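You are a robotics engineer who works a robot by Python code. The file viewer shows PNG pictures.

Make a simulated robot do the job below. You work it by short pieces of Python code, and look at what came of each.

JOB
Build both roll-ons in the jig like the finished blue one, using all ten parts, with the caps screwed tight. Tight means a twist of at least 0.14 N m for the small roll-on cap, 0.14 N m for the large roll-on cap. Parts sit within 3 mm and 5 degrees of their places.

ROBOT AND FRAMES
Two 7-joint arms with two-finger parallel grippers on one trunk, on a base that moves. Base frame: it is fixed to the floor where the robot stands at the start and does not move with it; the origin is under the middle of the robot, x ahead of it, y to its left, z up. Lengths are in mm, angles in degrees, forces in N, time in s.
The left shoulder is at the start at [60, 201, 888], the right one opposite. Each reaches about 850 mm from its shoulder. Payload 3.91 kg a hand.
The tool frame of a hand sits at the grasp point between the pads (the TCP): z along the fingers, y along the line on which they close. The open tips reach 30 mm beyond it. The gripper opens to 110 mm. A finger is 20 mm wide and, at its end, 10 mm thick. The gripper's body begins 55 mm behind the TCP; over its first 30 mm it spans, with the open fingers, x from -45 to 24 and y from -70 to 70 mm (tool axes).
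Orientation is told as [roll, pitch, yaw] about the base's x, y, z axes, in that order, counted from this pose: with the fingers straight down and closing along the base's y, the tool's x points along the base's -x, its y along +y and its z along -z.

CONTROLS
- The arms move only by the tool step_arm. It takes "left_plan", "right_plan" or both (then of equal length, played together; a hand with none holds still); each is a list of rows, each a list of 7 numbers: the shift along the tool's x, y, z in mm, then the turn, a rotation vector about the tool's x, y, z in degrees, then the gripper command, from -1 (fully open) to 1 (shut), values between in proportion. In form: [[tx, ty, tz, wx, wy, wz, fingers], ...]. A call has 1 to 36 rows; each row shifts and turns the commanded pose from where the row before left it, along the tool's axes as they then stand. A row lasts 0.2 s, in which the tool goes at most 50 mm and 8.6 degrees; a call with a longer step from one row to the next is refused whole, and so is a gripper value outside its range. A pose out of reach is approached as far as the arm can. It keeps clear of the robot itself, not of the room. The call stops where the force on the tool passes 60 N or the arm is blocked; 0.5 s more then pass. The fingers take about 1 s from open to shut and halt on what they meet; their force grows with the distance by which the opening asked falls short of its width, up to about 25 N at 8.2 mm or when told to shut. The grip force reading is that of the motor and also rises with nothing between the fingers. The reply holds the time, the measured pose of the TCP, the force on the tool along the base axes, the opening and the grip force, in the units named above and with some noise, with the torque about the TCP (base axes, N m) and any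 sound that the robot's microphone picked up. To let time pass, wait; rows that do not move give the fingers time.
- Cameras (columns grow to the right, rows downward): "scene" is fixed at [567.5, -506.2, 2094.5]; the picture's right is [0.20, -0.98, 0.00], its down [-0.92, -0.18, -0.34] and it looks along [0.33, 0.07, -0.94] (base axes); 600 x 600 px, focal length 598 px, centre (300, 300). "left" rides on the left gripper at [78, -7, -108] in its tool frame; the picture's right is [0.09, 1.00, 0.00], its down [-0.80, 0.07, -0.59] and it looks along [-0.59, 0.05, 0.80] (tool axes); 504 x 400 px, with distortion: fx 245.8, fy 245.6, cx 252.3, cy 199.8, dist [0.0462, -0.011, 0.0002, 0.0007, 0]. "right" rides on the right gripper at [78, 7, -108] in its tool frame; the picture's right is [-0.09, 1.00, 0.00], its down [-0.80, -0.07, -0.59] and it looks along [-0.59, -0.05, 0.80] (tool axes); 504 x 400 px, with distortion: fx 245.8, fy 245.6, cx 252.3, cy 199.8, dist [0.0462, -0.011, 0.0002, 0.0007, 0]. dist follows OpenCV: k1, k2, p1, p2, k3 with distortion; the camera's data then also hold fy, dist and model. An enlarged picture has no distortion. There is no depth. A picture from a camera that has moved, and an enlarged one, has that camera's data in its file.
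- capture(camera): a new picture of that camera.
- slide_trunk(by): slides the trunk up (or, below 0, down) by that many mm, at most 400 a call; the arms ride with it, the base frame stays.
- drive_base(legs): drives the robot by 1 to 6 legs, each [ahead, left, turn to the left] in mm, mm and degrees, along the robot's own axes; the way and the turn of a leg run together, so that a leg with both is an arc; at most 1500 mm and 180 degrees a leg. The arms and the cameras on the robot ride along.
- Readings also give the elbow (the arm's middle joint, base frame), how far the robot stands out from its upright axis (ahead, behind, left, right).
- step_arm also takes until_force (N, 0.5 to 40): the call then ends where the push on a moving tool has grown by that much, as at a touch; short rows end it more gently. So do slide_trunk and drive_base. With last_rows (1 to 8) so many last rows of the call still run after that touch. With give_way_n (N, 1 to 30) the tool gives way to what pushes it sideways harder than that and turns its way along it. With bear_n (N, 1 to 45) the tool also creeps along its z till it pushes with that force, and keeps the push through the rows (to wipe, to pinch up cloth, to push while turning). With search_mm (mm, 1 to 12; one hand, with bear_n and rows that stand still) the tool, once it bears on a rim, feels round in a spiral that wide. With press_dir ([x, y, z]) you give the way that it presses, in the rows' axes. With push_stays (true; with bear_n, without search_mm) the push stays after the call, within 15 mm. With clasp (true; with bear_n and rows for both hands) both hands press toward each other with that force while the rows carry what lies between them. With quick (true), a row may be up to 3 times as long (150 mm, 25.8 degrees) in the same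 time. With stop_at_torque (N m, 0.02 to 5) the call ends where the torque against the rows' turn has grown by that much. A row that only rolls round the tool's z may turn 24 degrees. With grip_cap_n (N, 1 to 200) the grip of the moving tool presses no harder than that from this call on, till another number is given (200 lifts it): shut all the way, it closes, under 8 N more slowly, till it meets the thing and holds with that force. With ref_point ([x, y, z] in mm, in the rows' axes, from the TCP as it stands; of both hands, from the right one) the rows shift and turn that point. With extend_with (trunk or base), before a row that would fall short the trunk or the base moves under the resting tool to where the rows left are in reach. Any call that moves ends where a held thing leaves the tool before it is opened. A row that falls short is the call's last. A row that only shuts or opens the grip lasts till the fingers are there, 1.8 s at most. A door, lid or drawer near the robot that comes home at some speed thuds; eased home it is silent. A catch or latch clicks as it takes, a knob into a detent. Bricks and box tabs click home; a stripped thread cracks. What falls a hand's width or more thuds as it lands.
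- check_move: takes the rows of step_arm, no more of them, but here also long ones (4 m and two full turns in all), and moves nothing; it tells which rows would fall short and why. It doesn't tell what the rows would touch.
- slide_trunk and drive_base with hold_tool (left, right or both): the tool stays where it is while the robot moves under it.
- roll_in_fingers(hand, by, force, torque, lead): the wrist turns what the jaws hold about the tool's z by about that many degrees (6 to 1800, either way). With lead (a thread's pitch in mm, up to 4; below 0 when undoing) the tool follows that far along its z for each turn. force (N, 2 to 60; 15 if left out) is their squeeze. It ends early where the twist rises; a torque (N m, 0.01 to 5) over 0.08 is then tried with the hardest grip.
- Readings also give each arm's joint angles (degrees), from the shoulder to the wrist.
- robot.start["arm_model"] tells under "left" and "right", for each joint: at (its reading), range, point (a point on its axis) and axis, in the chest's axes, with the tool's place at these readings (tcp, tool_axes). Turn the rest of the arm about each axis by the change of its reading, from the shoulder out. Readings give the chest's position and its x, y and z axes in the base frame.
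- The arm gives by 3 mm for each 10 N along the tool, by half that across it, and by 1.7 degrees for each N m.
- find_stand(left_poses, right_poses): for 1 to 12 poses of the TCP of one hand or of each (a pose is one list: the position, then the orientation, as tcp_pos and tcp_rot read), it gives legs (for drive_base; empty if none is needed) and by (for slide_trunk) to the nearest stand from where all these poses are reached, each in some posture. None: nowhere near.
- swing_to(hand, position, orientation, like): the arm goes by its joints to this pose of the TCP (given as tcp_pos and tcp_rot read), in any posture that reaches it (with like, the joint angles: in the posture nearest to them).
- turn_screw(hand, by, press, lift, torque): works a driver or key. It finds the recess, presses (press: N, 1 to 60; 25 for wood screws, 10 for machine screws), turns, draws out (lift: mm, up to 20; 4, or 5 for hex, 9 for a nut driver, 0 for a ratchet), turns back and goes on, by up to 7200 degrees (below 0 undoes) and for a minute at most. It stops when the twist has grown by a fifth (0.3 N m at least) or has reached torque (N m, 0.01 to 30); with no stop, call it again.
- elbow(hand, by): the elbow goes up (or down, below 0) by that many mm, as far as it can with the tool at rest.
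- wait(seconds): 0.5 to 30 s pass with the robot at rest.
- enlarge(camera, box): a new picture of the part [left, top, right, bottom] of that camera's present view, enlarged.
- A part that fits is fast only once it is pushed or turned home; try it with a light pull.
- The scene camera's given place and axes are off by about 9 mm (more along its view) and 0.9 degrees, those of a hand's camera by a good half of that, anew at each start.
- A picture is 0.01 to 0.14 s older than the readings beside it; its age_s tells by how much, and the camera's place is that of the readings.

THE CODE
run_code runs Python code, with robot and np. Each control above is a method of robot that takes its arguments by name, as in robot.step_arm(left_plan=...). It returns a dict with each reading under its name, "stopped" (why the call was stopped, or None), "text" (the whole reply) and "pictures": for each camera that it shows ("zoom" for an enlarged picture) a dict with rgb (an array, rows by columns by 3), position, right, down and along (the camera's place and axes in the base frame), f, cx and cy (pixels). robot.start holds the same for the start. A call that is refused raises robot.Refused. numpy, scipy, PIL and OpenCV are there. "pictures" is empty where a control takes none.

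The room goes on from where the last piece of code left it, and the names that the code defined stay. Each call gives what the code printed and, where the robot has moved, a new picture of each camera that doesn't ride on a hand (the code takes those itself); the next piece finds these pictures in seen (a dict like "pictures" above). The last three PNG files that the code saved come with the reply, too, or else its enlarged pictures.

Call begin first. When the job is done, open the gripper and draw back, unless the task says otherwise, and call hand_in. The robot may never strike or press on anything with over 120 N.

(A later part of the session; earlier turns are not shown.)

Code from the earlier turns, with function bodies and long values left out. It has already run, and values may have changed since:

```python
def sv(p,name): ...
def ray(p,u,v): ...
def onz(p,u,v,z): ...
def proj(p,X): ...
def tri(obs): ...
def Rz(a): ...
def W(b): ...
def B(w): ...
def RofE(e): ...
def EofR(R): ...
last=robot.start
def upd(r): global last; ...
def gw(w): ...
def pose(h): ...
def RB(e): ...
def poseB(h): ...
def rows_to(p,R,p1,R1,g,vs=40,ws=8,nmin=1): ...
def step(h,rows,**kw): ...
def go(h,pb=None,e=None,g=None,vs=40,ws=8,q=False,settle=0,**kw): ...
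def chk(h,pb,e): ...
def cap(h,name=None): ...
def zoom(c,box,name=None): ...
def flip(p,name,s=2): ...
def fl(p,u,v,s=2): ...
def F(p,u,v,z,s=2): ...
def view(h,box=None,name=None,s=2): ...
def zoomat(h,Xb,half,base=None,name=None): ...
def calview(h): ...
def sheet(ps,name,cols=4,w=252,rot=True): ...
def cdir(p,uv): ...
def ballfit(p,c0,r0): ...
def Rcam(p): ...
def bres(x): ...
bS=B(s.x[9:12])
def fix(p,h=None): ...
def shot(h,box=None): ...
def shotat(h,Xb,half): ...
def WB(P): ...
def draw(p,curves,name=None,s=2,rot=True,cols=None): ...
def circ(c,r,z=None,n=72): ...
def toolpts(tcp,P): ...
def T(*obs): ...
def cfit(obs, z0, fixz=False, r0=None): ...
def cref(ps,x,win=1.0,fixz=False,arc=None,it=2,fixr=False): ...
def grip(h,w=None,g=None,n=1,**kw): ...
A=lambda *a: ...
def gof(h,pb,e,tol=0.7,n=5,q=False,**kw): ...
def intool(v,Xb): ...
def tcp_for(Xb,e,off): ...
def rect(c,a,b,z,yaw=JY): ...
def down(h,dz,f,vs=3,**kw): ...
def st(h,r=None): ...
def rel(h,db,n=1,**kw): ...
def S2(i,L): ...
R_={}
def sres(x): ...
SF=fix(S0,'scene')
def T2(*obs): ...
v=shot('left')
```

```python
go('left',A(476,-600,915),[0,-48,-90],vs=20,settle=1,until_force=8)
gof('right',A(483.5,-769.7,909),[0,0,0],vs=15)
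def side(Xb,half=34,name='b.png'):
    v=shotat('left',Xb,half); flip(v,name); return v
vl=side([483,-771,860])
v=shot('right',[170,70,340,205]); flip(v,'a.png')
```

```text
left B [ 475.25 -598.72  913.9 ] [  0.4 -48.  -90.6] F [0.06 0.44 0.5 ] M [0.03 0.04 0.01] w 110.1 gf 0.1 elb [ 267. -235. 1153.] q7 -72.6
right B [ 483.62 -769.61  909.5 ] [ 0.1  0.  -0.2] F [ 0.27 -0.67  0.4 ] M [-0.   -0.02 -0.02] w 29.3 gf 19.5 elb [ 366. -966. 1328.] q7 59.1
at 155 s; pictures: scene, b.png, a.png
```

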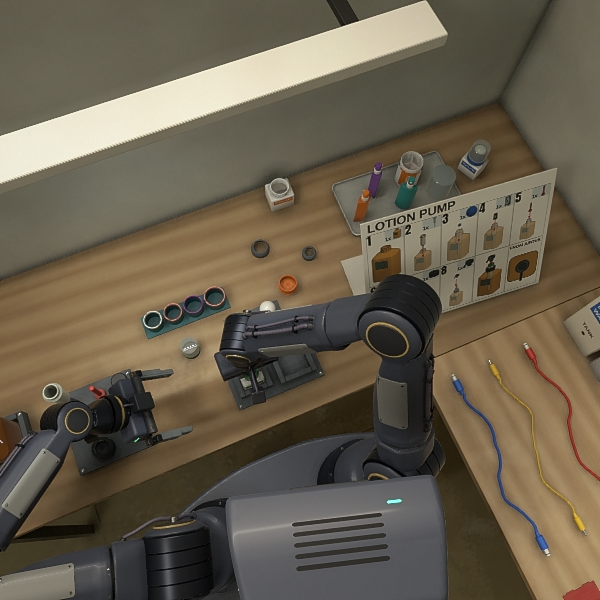

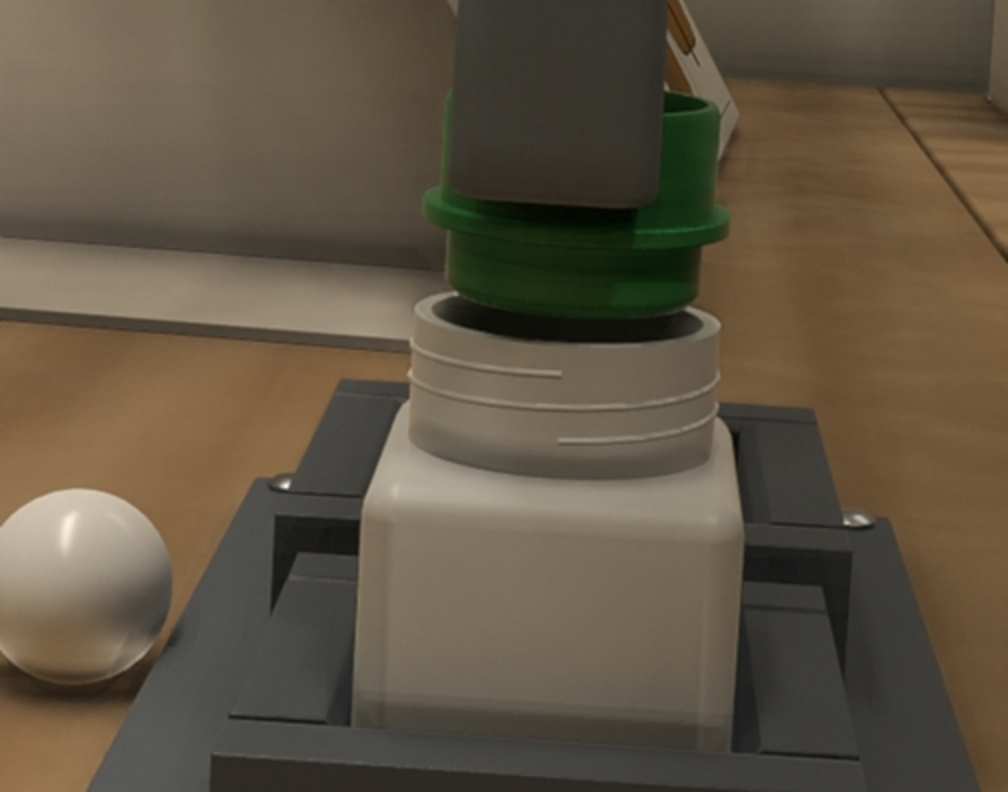

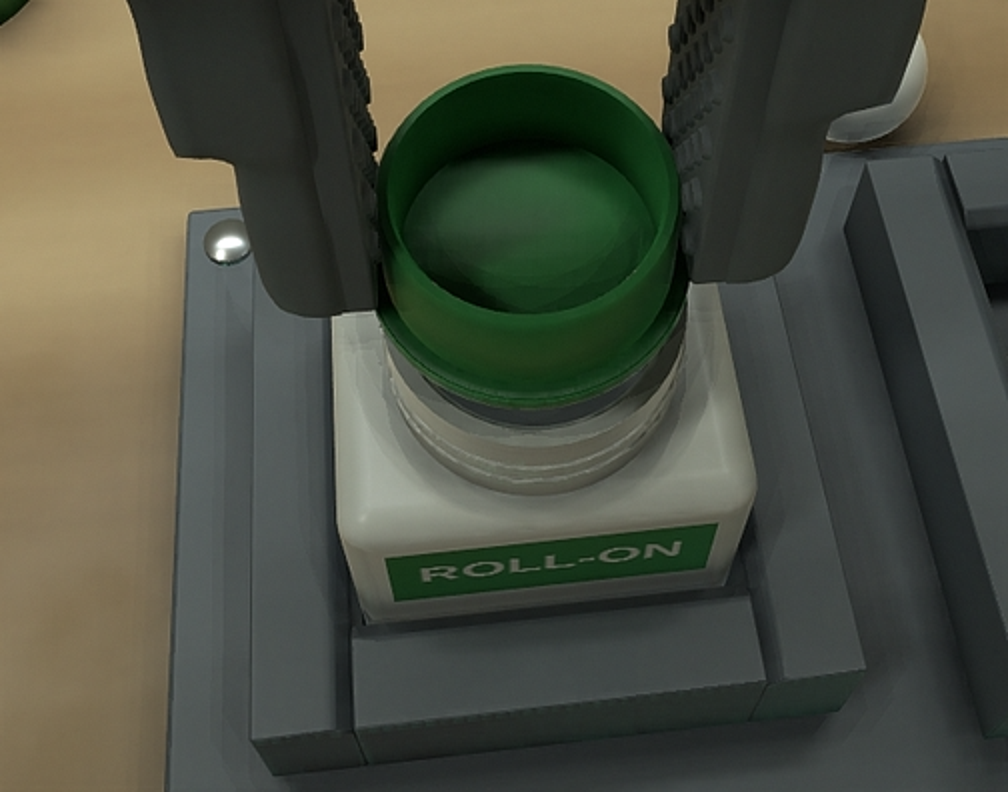

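```python
r=down('right',14,6,vs=1.5)
vl=side([483,-771,860])
```

```text
right B [ 482.51 -770.19  899.4 ] [ 0.1  0.1 -0.2] F [-0.2  -0.83  1.7 ] M [0.01 0.04 0.02] w 29.3 gf 19.6 elb [ 368. -962. 1325.] q7 59.8
   >> ['heard: snap', "stopped in row 10 (right hand): the force on the tool changed by as much as was asked; the commanded pose now lies on the row's line, as far along as the tool got"]
at 157 s; pictures: scene, b.png
```

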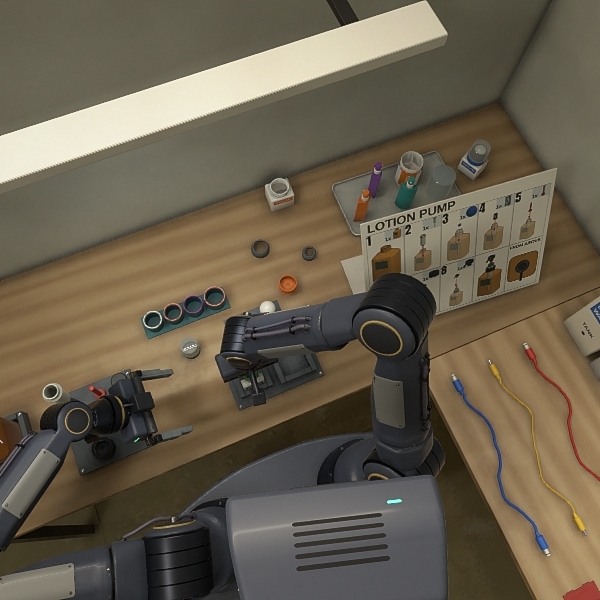

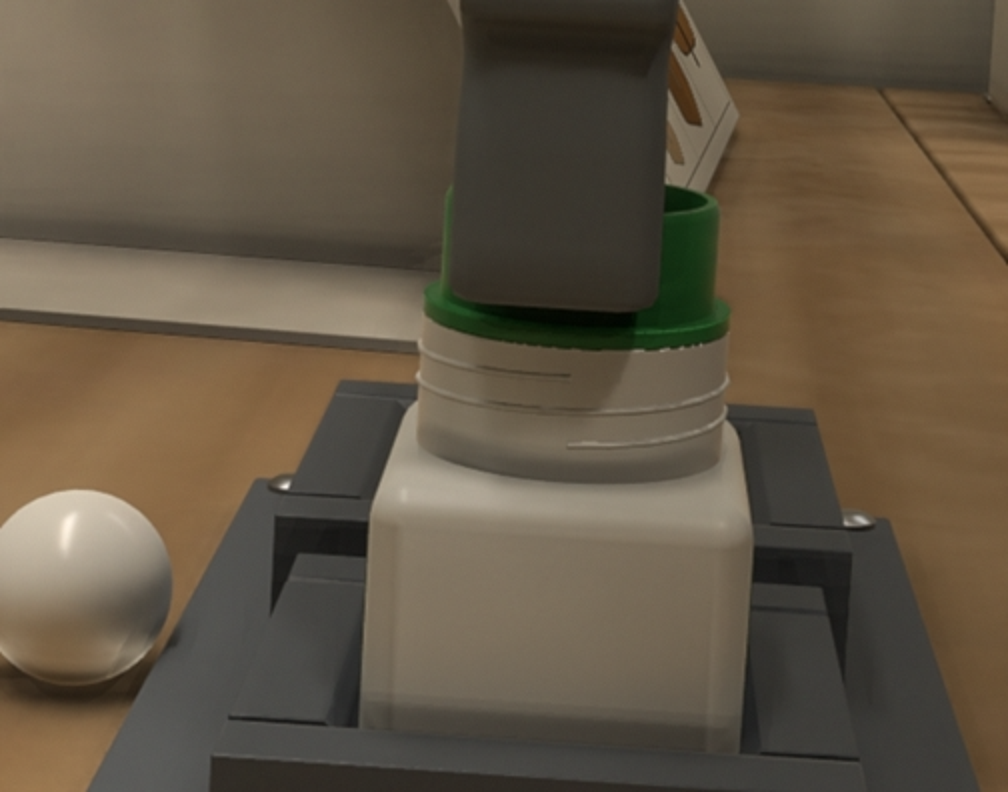

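```python
rel('right',[0,0,-3.5],n=3)
rel('right',[0,0,7.5],n=4)
vl=side([483,-771,860],name='a.png')
r=down('right',8,5,vs=1)
grip('right',50)
go('right',A(483,-770,950),[0,0,0],vs=20,settle=1)
vl=side([483,-771,860])
v=shotat('right',[483,-771,860],55); flip(v,'c.png'); VG=v
```

```text
right B [ 482.51 -770.19  899.2 ] [ 0.1  0.  -0.2] F [ 0.58 -0.75 10.5 ] M [-0.06  0.07 -0.02] w 29.3 gf 20.2 elb [ 368. -962. 1325.] q7 59.8
right B [ 483.26 -769.25  903.4 ] [ 0.1  0.  -0.2] F [-0.06 -0.8  -0.5 ] M [ 0.01  0.   -0.02] w 29.3 gf 19.8 elb [ 370. -959. 1328.] q7 59.5
right B [ 482.26 -770.38  899.5 ] [ 0.2  0.  -0.2] F [-0.09 -0.67  2.1 ] M [-0.03 -0.04  0.01] w 29.3 gf 20.2 elb [ 367. -962. 1327.] q7 59.8
   >> ["stopped in row 7 (right hand): the force on the tool changed by as much as was asked; the commanded pose now lies on the row's line, as far along as the tool got"]
right B [ 482.31 -770.3   899.3 ] [ 0.1  0.  -0.2] F [-0.64 -0.05 -0.3 ] M [ 0.01  0.   -0.01] w 49.8 gf 0.1 elb [ 371. -960. 1329.] q7 59.8
right B [ 481.81 -770.68  949.9 ] [-0.3  0.1  0.3] F [0.53 0.25 1.  ] M [-0.01 -0.01  0.02] w 49.8 gf 0.1 elb [ 343. -981. 1340.] q7 56.1
at 164 s; pictures: scene, a.png, b.png, c.png
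```

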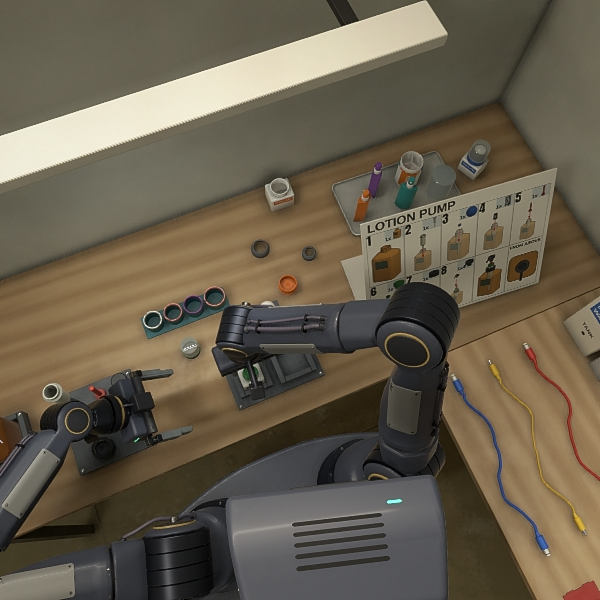

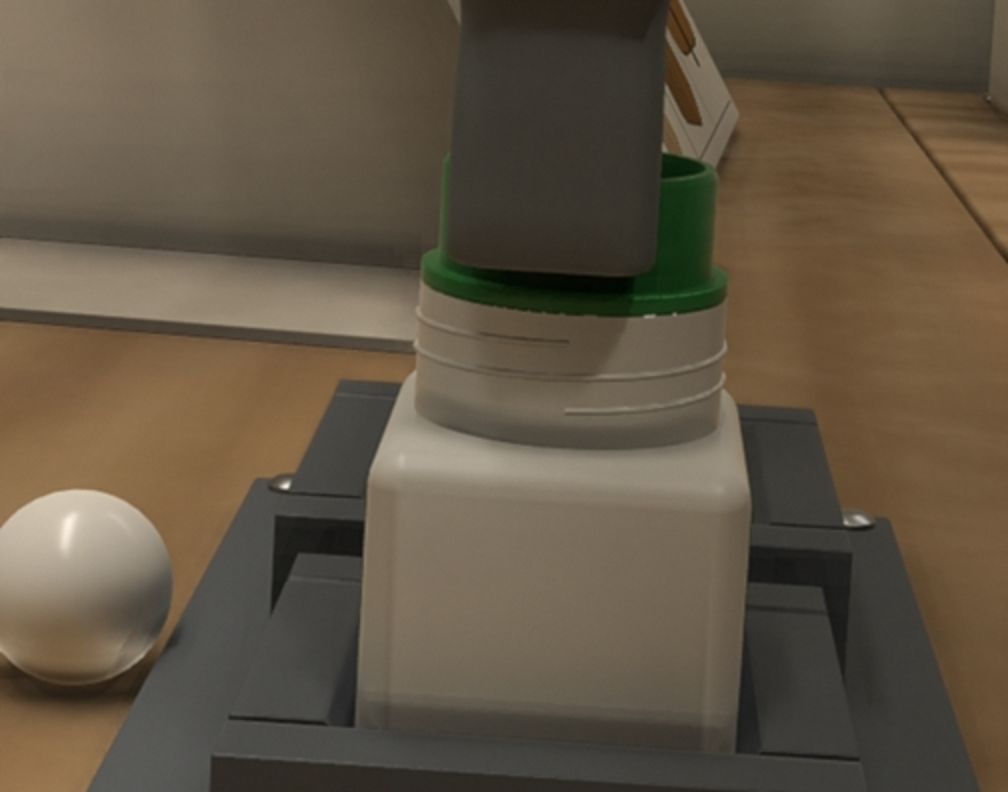

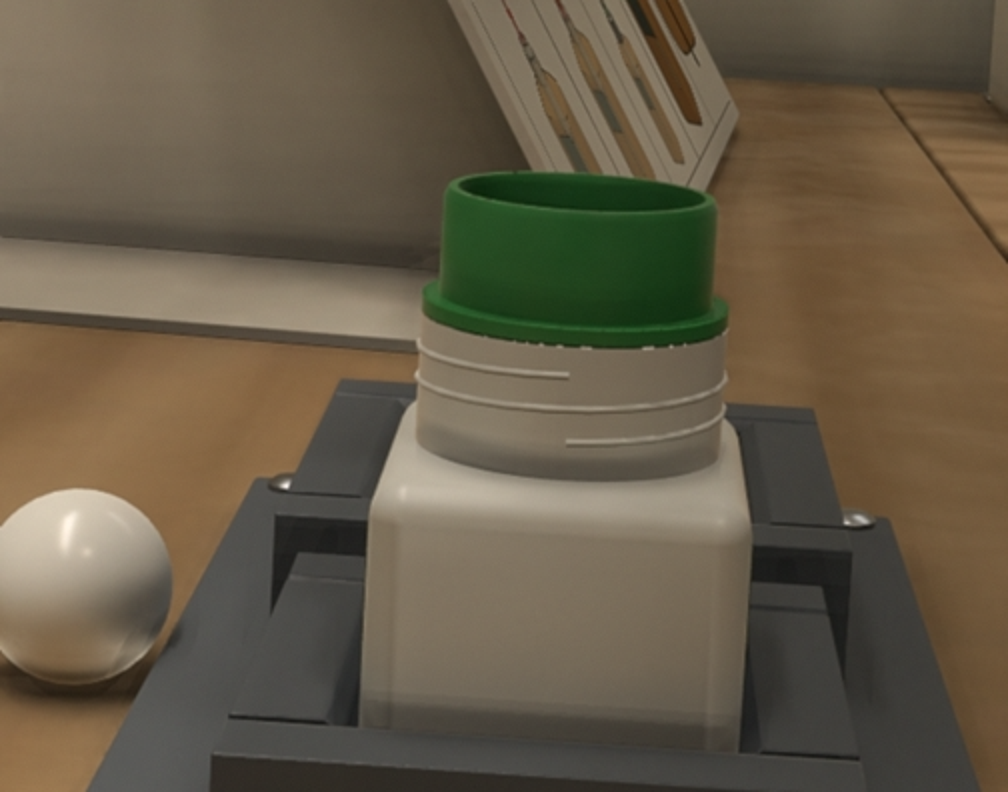

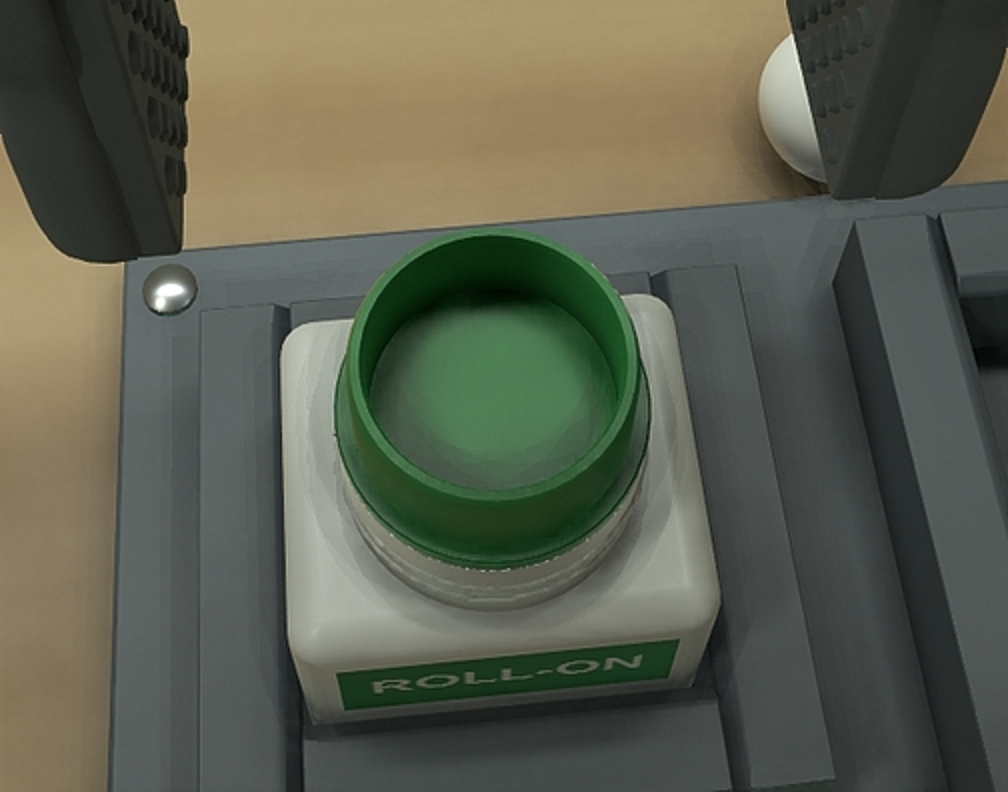

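```python
x,e=cfit([(VG,[(359,360),(490,236),(628,358),(495,491)])],873,fixz=True); x,e,n=cref([VG],x,0.4,fixz=True); print('cup',x,e); cupS=x
def ballpos(v,Xb,r):
    uv=proj(v,W(Xb))[0]; d=np.linalg.norm(W(Xb)-v['position']); a,ha,e=ballfit(v,uv,v['f']*r/d*1.05)
    return B(v['position']+Rcam(v)@a*r/np.sin(ha)),e
go('right',A(540,-820,940),[0,0,0],q=True)
gof('right',A(547.5,-827.7,880),[0,0,0],g=gw(48))
v=shotat('right',bS,50); X,e=ballpos(v,bS,12.5); print(X,e,intool(v,X)); draw(v,[np.array([X])],'a.png');
```

```text
cup [ 481.89 -769.82  873.     13.5 ] 0.05
right B [ 547.1  -827.51  879.8 ] [ 0.1 -0.3  0.2] F [ 0.42  0.8  -0.6 ] M [ 0.   -0.01 -0.04] w 48.0 gf 0.0 elb [ 391. -986. 1309.] q7 46.2
[ 546.31 -829.83  809.71] 0.11995074211991796 [ 1.16 -2.45 70.08]
at 168 s; pictures: scene, a.png
```

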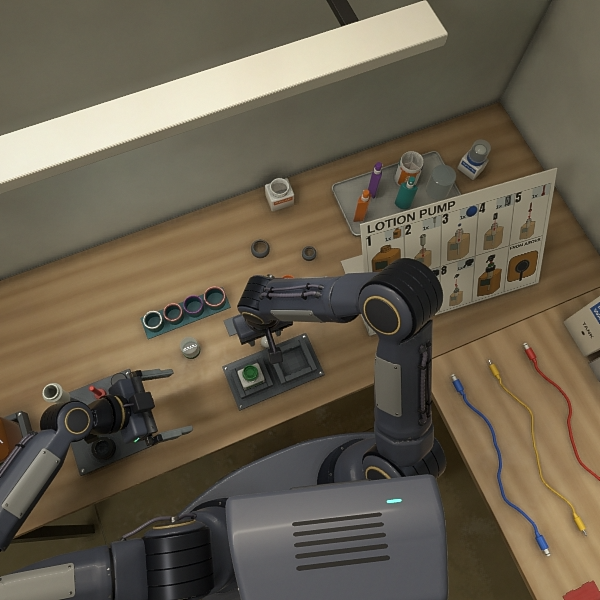

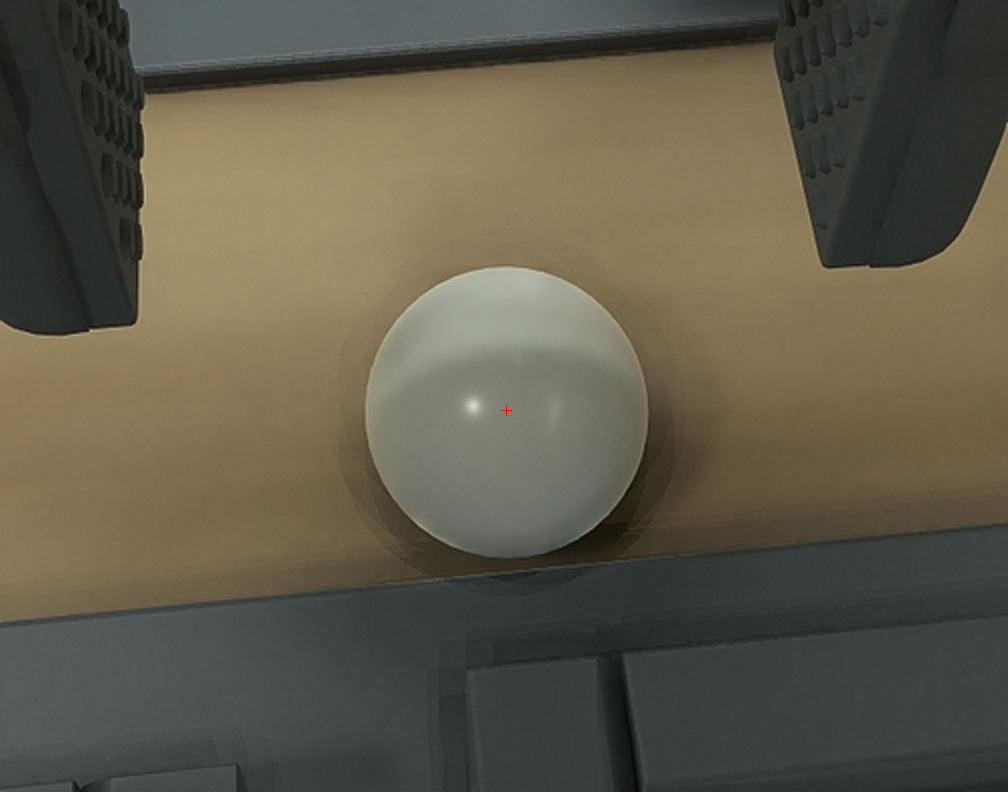

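```python
r=gof('right',A(X[0]-0.7,X[1]+1.8,X[2]+28.5),[0,0,0],vs=12,until_force=4,g=gw(38))
if not r['stopped']:
    grip('right',g=1,grip_cap_n=10); grip('right',g=1,n=2)
    go('right',A(546,-828,870),[0,0,0],vs=10,settle=1)
    v=shot('right',[170,70,340,205]); flip(v,'a.png')
    Xh,e=ballpos(v,poseB('right')[0]+[0.7,-1.8,-28.5],12.5); off=intool(v,Xh); print(off,e)
```

```text
right B [ 543.77 -827.07  838.1 ] [0.2 0.  0.1] F [0.25 0.91 0.3 ] M [ 0.02 -0.03  0.  ] w 38.3 gf 0.2 elb [ 418. -974. 1292.] q7 48.1
right B [ 545.09 -828.69  838.2 ] [0.  0.2 0.1] F [-0.44  0.42 -0.1 ] M [-0.03  0.01  0.03] w 24.3 gf 8.8 elb [ 417. -974. 1292.] q7 47.9
right B [ 545.09 -828.69  838.2 ] [0.  0.2 0.1] F [-0.25 -0.55  0.7 ] M [ 0.   -0.01  0.  ] w 24.3 gf 8.5 elb [ 417. -974. 1292.] q7 47.9
right B [ 544.35 -828.18  872.1 ] [0.  0.2 0.1] F [-0.21  1.83  0.  ] M [ 0.02 -0.01  0.02] w 24.3 gf 9.3 elb [ 397. -983. 1307.] q7 46.1
[-1.4   0.33 27.65] 1.0357382814311387
at 176 s; pictures: scene, a.png
```

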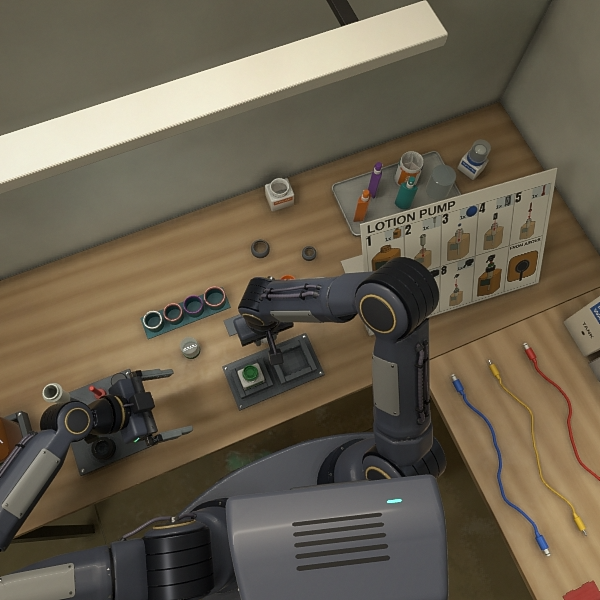

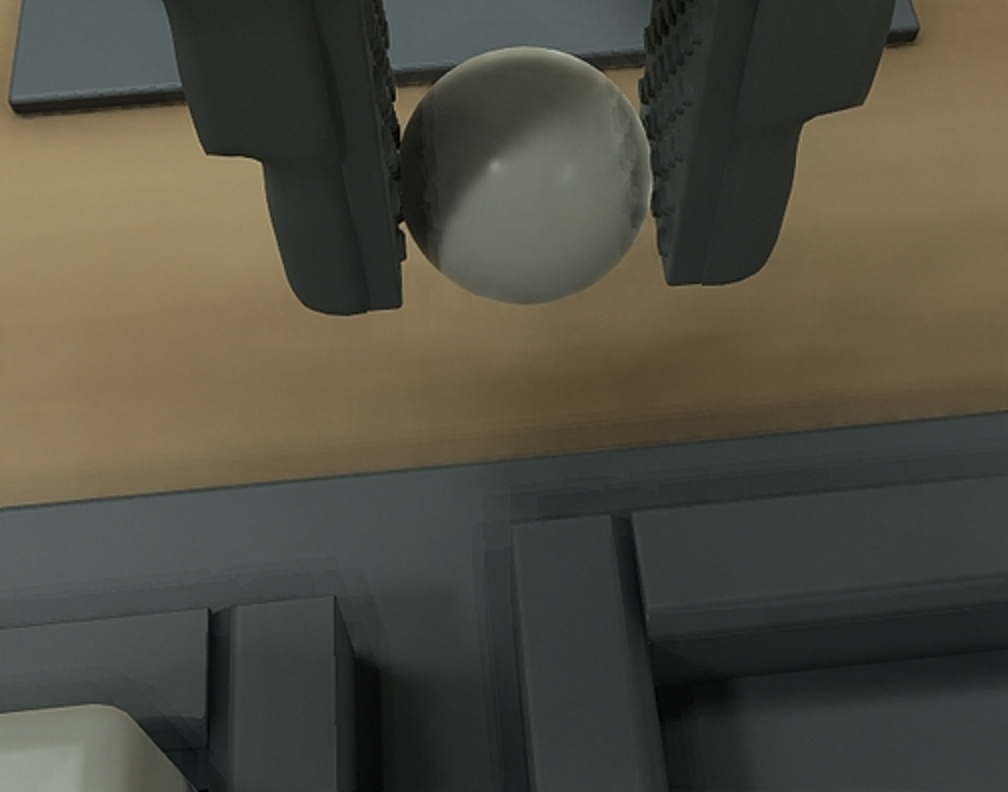

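```python
go('right',A(545,-828,935),[0,0,0],vs=25,q=True)
go('right',A(481,-769.5,935),[0,0,0],vs=25,q=True)
gof('right',A(480.6,-769.3,918),[0,0,0],vs=10)
vl=side([483,-771,872])
v=shot('right',[170,70,340,205]); flip(v,'a.png')
```

```text
right B [ 481.26 -769.35  918.5 ] [-0.   0.1 -0. ] F [ 0.05 -0.64  0.3 ] M [0.   0.04 0.01] w 24.3 gf 9.1 elb [ 359. -970. 1333.] q7 58.4
at 182 s; pictures: scene, b.png, a.png
```

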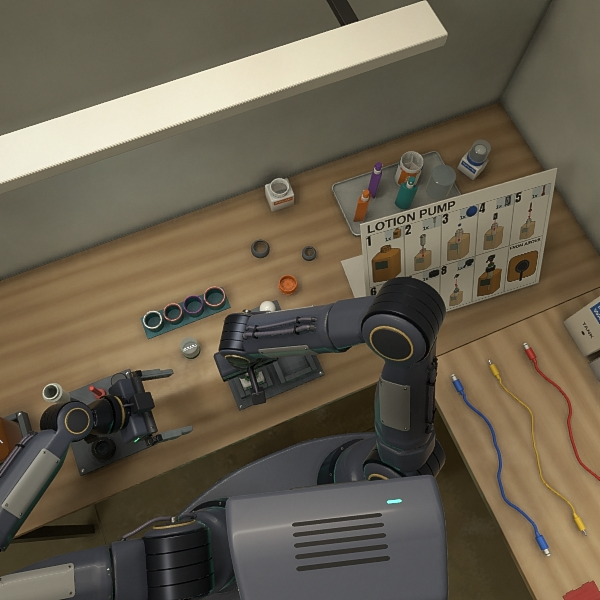

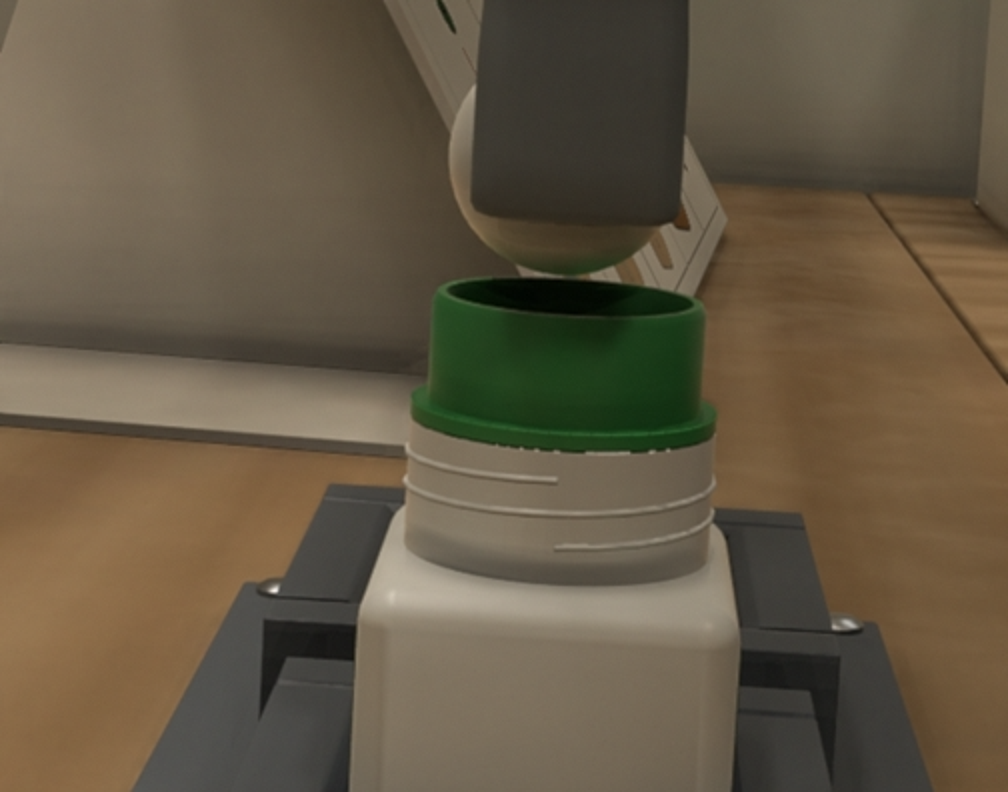

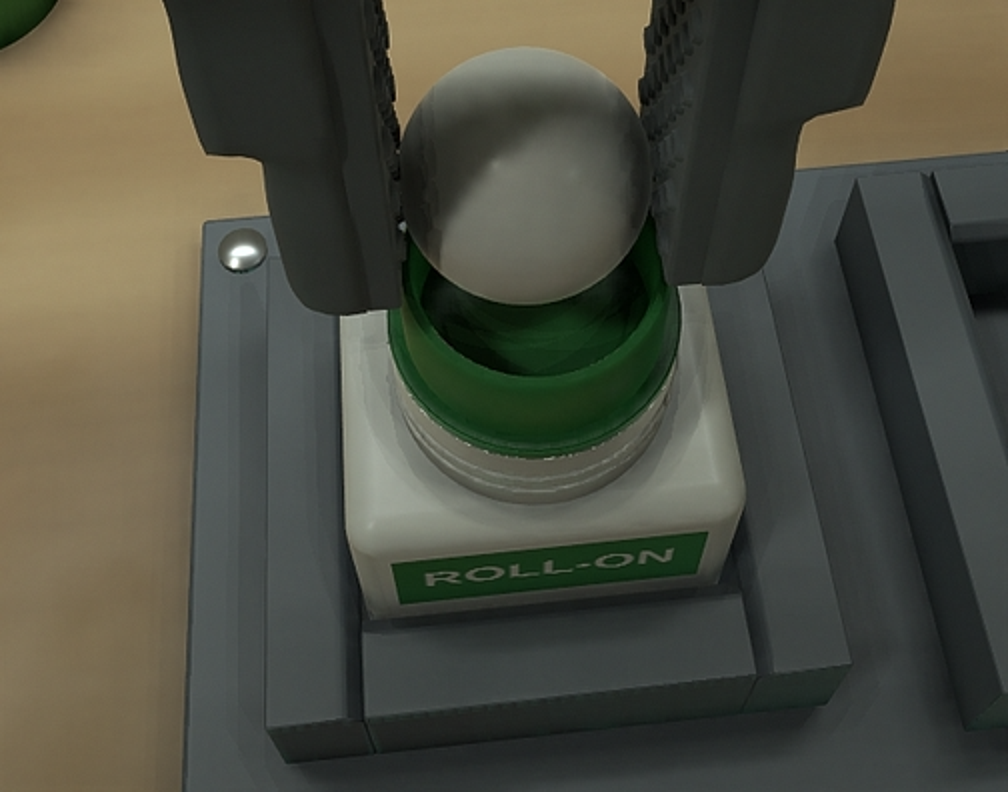

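```python
rel('right',[-1,-0.3,0])
r=down('right',13,3,vs=1)
vl=side([483,-771,872],name='a.png')
z=poseB('right')[0][2]
if z<911:
    grip('right',30); robot.wait(seconds=0.5); grip('right',44)
    go('right',A(481,-770,950),[0,0,0],vs=15,settle=1)
    vl=side([483,-771,872]); v=shotat('right',[483,-771,865],55); flip(v,'c.png')
```

```text
right B [ 479.68 -770.09  919.9 ] [-0.   0.1 -0. ] F [-0.88  0.48 -0.5 ] M [-0.01  0.01 -0.05] w 24.3 gf 9.0 elb [ 356. -967. 1333.] q7 58.4
right B [ 479.84 -771.28  908.8 ] [-0.   0.1 -0. ] F [ 0.44 -0.78  0.8 ] M [-0.02 -0.01  0.03] w 24.3 gf 9.2 elb [ 360. -963. 1330.] q7 59.0
   >> ["stopped in row 12 (right hand): the force on the tool changed by as much as was asked; the commanded pose now lies on the row's line, as far along as the tool got"]
right B [ 479.48 -770.92  908.9 ] [-0.   0.1 -0. ] F [0.58 0.33 1.2 ] M [0.03 0.02 0.  ] w 30.1 gf 0.0 elb [ 367. -962. 1330.] q7 59.1
right B [ 479.62 -770.89  908.5 ] [-0.1  0.2 -0. ] F [0.36 0.36 0.5 ] M [-0.    0.01 -0.02] w 44.2 gf 0.1 elb [ 364. -963. 1329.] q7 59.1
right B [ 481.51 -769.88  950.3 ] [-0.1 -0.3 -0. ] F [ 0.05 -0.28 -1.1 ] M [0.01 0.02 0.01] w 44.2 gf 0.1 elb [ 341. -978. 1342.] q7 56.9
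at 189 s; pictures: scene, a.png, b.png, c.png
```

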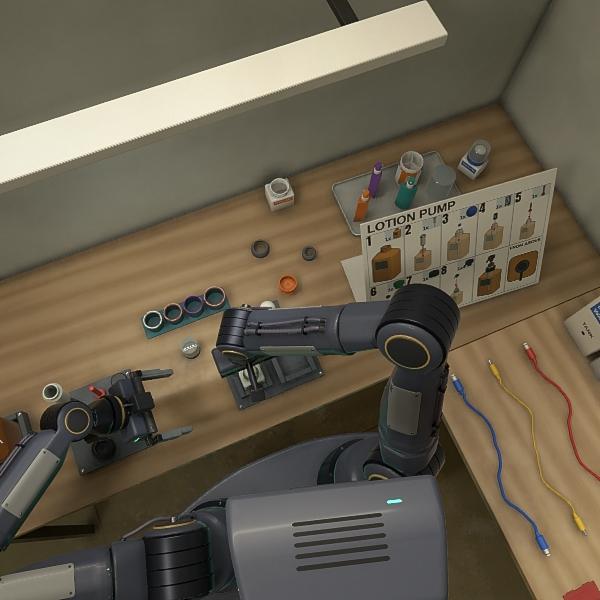

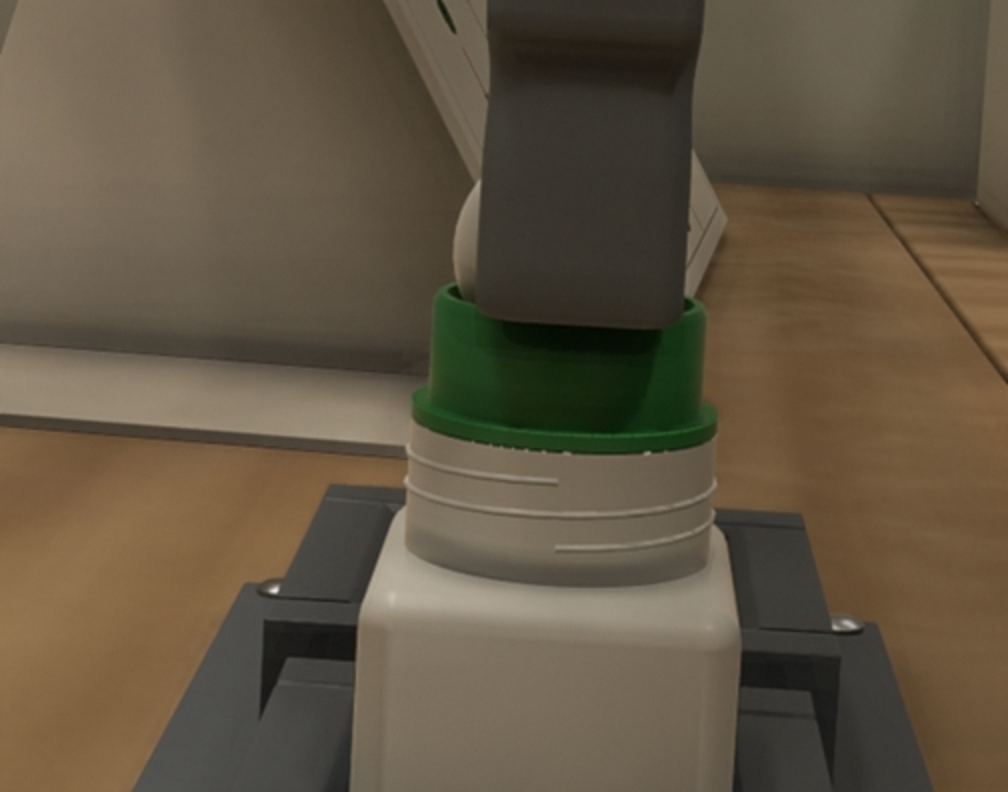

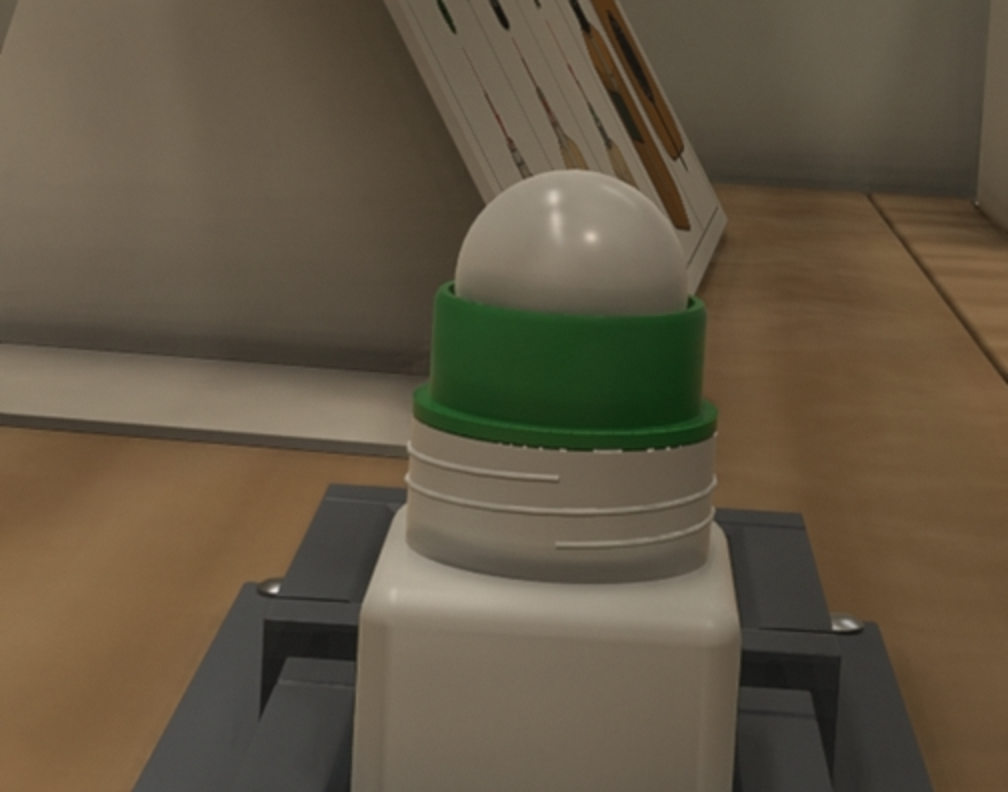

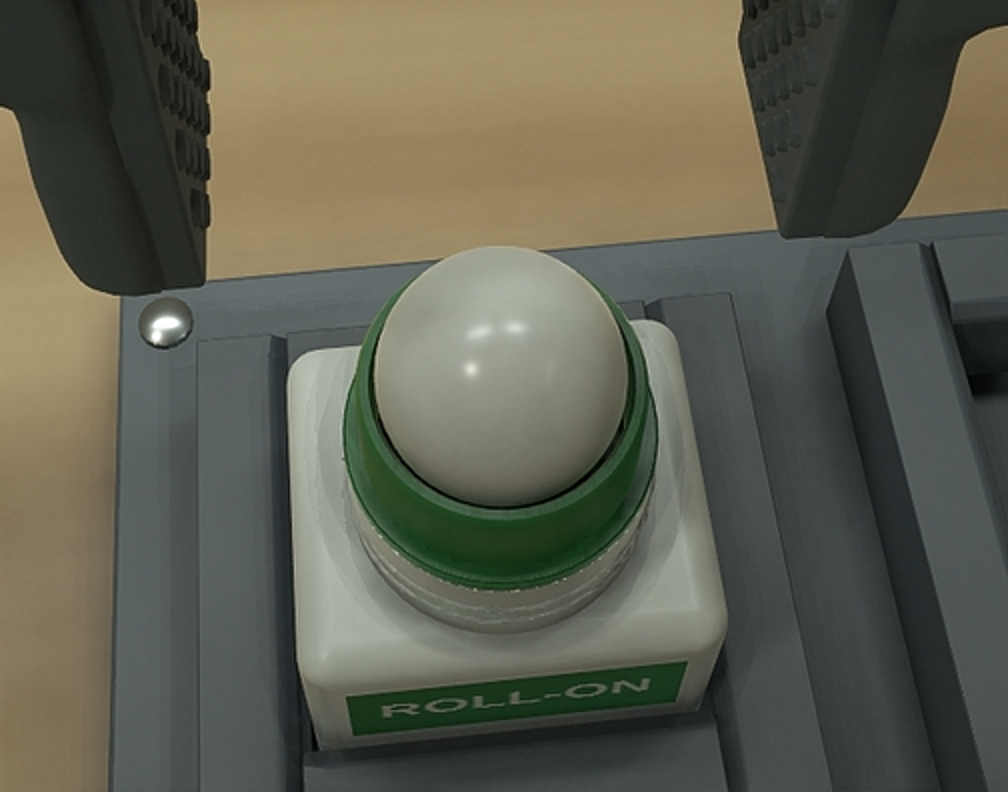

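```python
CARD=[A(627.5,-1065,1057),A(594,-1482,1057),A(442.6,-1467,799),A(477.7,-1053,797)]
def segd(a,b,P):
    d=b-a;t=np.clip((P-a)@d/(d@d),0,1); return np.linalg.norm(P-(a+np.outer(t,d)),axis=1)
u_,w_=np.meshgrid(np.linspace(0,1,43),np.linspace(0,1,31)); u_=u_.ravel()[:,None]; w_=w_.ravel()[:,None]
CP=(CARD[0]*(1-u_)+CARD[1]*u_)*(1-w_)+(CARD[3]*(1-u_)+CARD[2]*u_)*w_
def cardgap(h='right'):
    p,R=pose(h); wr=B(p-205*R[:,2]); el=B(last[h+'_elbow'])
    print('axis to card: forearm %.0f hand %.0f'%(segd(el,wr,CP).min(),segd(wr,B(p),CP).min()))
rS=R_['rS'][0].copy()
go('right',A(620,-900,950),[0,0,0],q=True)
gof('right',A(rS[0]-1,rS[1]+1.8,872),[0,0,0],g=gw(52)); cardgap()
v=shotat('right',rS[:3],55); x,e,n=cref([v],rS,1.8,fixz=True,it=4); print(x,e,n,intool(v,x))
draw(v,[circ(x,x[3])],'a.png'); flip(shot('right'),'b.png')
```

```text
right B [ 711.86 -999.91  871.6 ] [-0.2 -0.4  0.1] F [-0.06 -0.08  0.7 ] M [-0.04 -0.03  0.  ] w 52.3 gf 0.0 elb [  445. -1047.  1240.] q7 11.0
axis to card: forearm 82 hand 106
[  712.91 -1001.1    810.81    10.68] 0.16 71 [-0.62 -0.98 60.8 ]
at 194 s; pictures: scene, a.png, b.png
```

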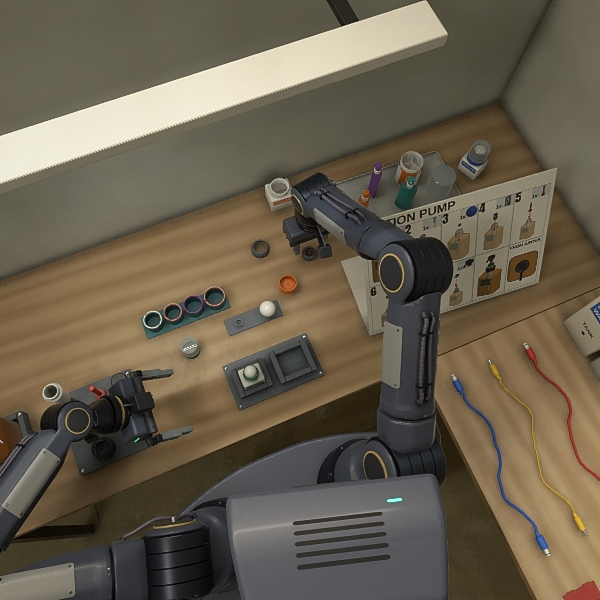

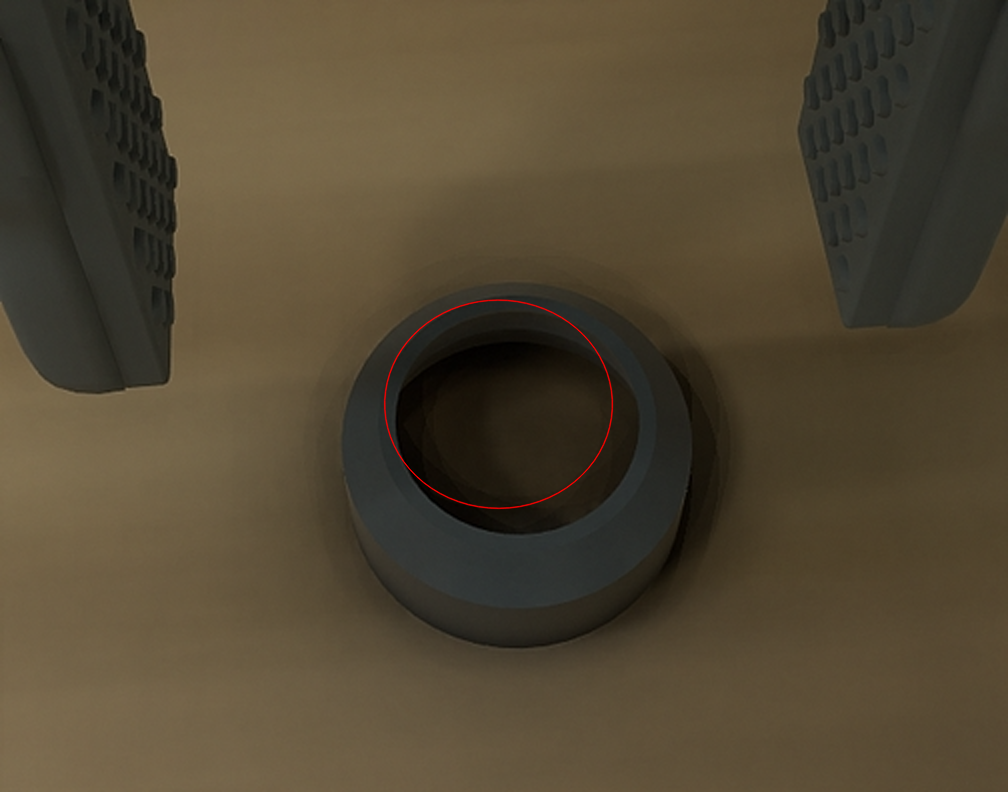

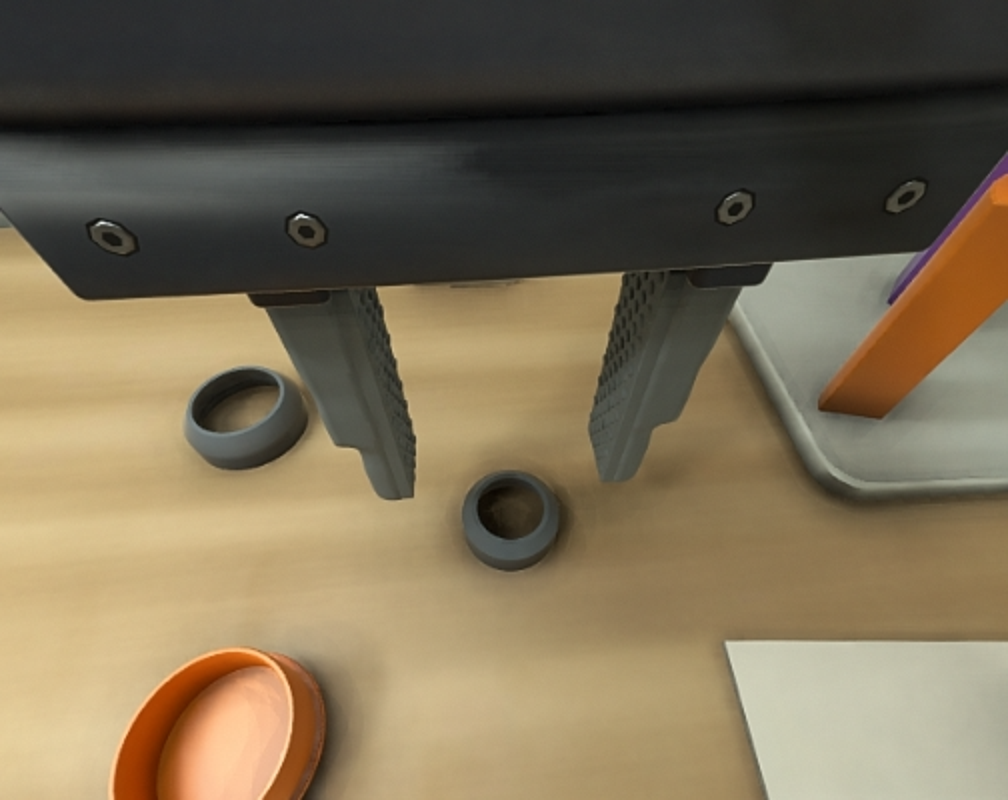

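```python
x,e=cfit([(v,[(396,420),(517,311),(639,425),(520,534)])],810.8,fixz=True); print(x,e)
x2,e=cfit([(v,[(342,440),(517,282),(692,440),(517,608)])],807.2,fixz=True); print(x2,e)
r=upd(robot.elbow(hand='right',by=40)); st('right',r); cardgap()
```

```text
[  710.9  -1002.73   810.8     11.3 ] 0.02
[  710.88 -1002.71   807.2     16.59] 0.03
right B [ 712.38 -999.67  871.7 ] [ 0.  -0.5 -0.1] F [-0.06 -0.44 -0.3 ] M [ 0.01 -0.02  0.02] w 52.3 gf 0.1 elb [ 450. -997. 1250.] q7 -0.7
   >> ['right hand out of reach, approached as far as the arm can: row 1']
axis to card: forearm 91 hand 106
at 195 s; pictures: scene
```

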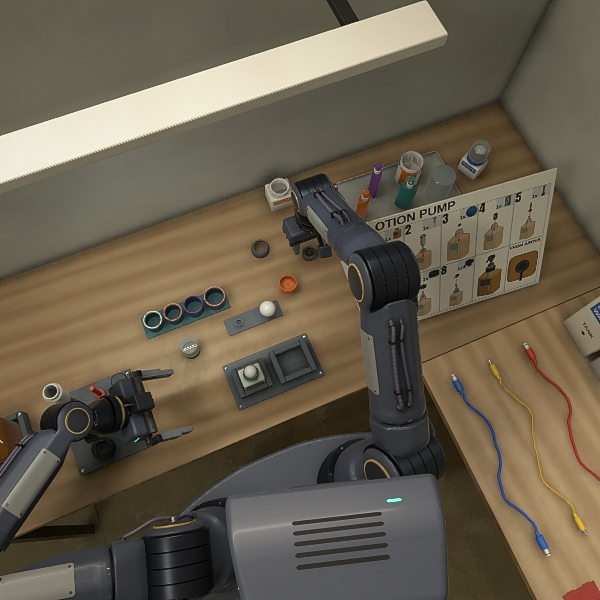

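```python
r=gof('right',A(710.2,-1000.9,850),[0,0,0],vs=10,until_force=4); cardgap()
r=gof('right',A(710.2,-1000.9,835),[0,0,0],vs=8,until_force=4); cardgap()
if not r['stopped']:
    grip('right',g=1,grip_cap_n=20); grip('right',g=1,n=2)
    v=shot('right',[170,70,340,205]); flip(v,'a.png')
```

```text
right B [  710.02 -1000.49   851.1 ] [0.  0.1 0.5] F [ 0.3  -0.08  0.2 ] M [-0.02 -0.01  0.02] w 52.3 gf 0.0 elb [ 457. -996. 1243.] q7 -1.4
axis to card: forearm 81 hand 105
right B [  710.35 -1001.07   834.6 ] [ 0.1  0.4 -0.1] F [-0.78 -0.44  0.5 ] M [0.03 0.02 0.03] w 52.3 gf 0.0 elb [ 466. -997. 1234.] q7 -0.9
axis to card: forearm 75 hand 107
right B [ 711.19 -999.83  835.8 ] [-0.2 -0.1 -0.1] F [ 0.35 -1.08  2.1 ] M [-0.06  0.   -0.01] w 32.9 gf 20.0 elb [ 464. -999. 1234.] q7 -0.7
right B [ 711.19 -999.83  835.8 ] [-0.2 -0.1 -0.1] F [-0.81 -0.66  2.1 ] M [-0.03 -0.01  0.  ] w 32.9 gf 20.4 elb [ 463. -996. 1236.] q7 -0.7
at 202 s; pictures: scene, a.png
```

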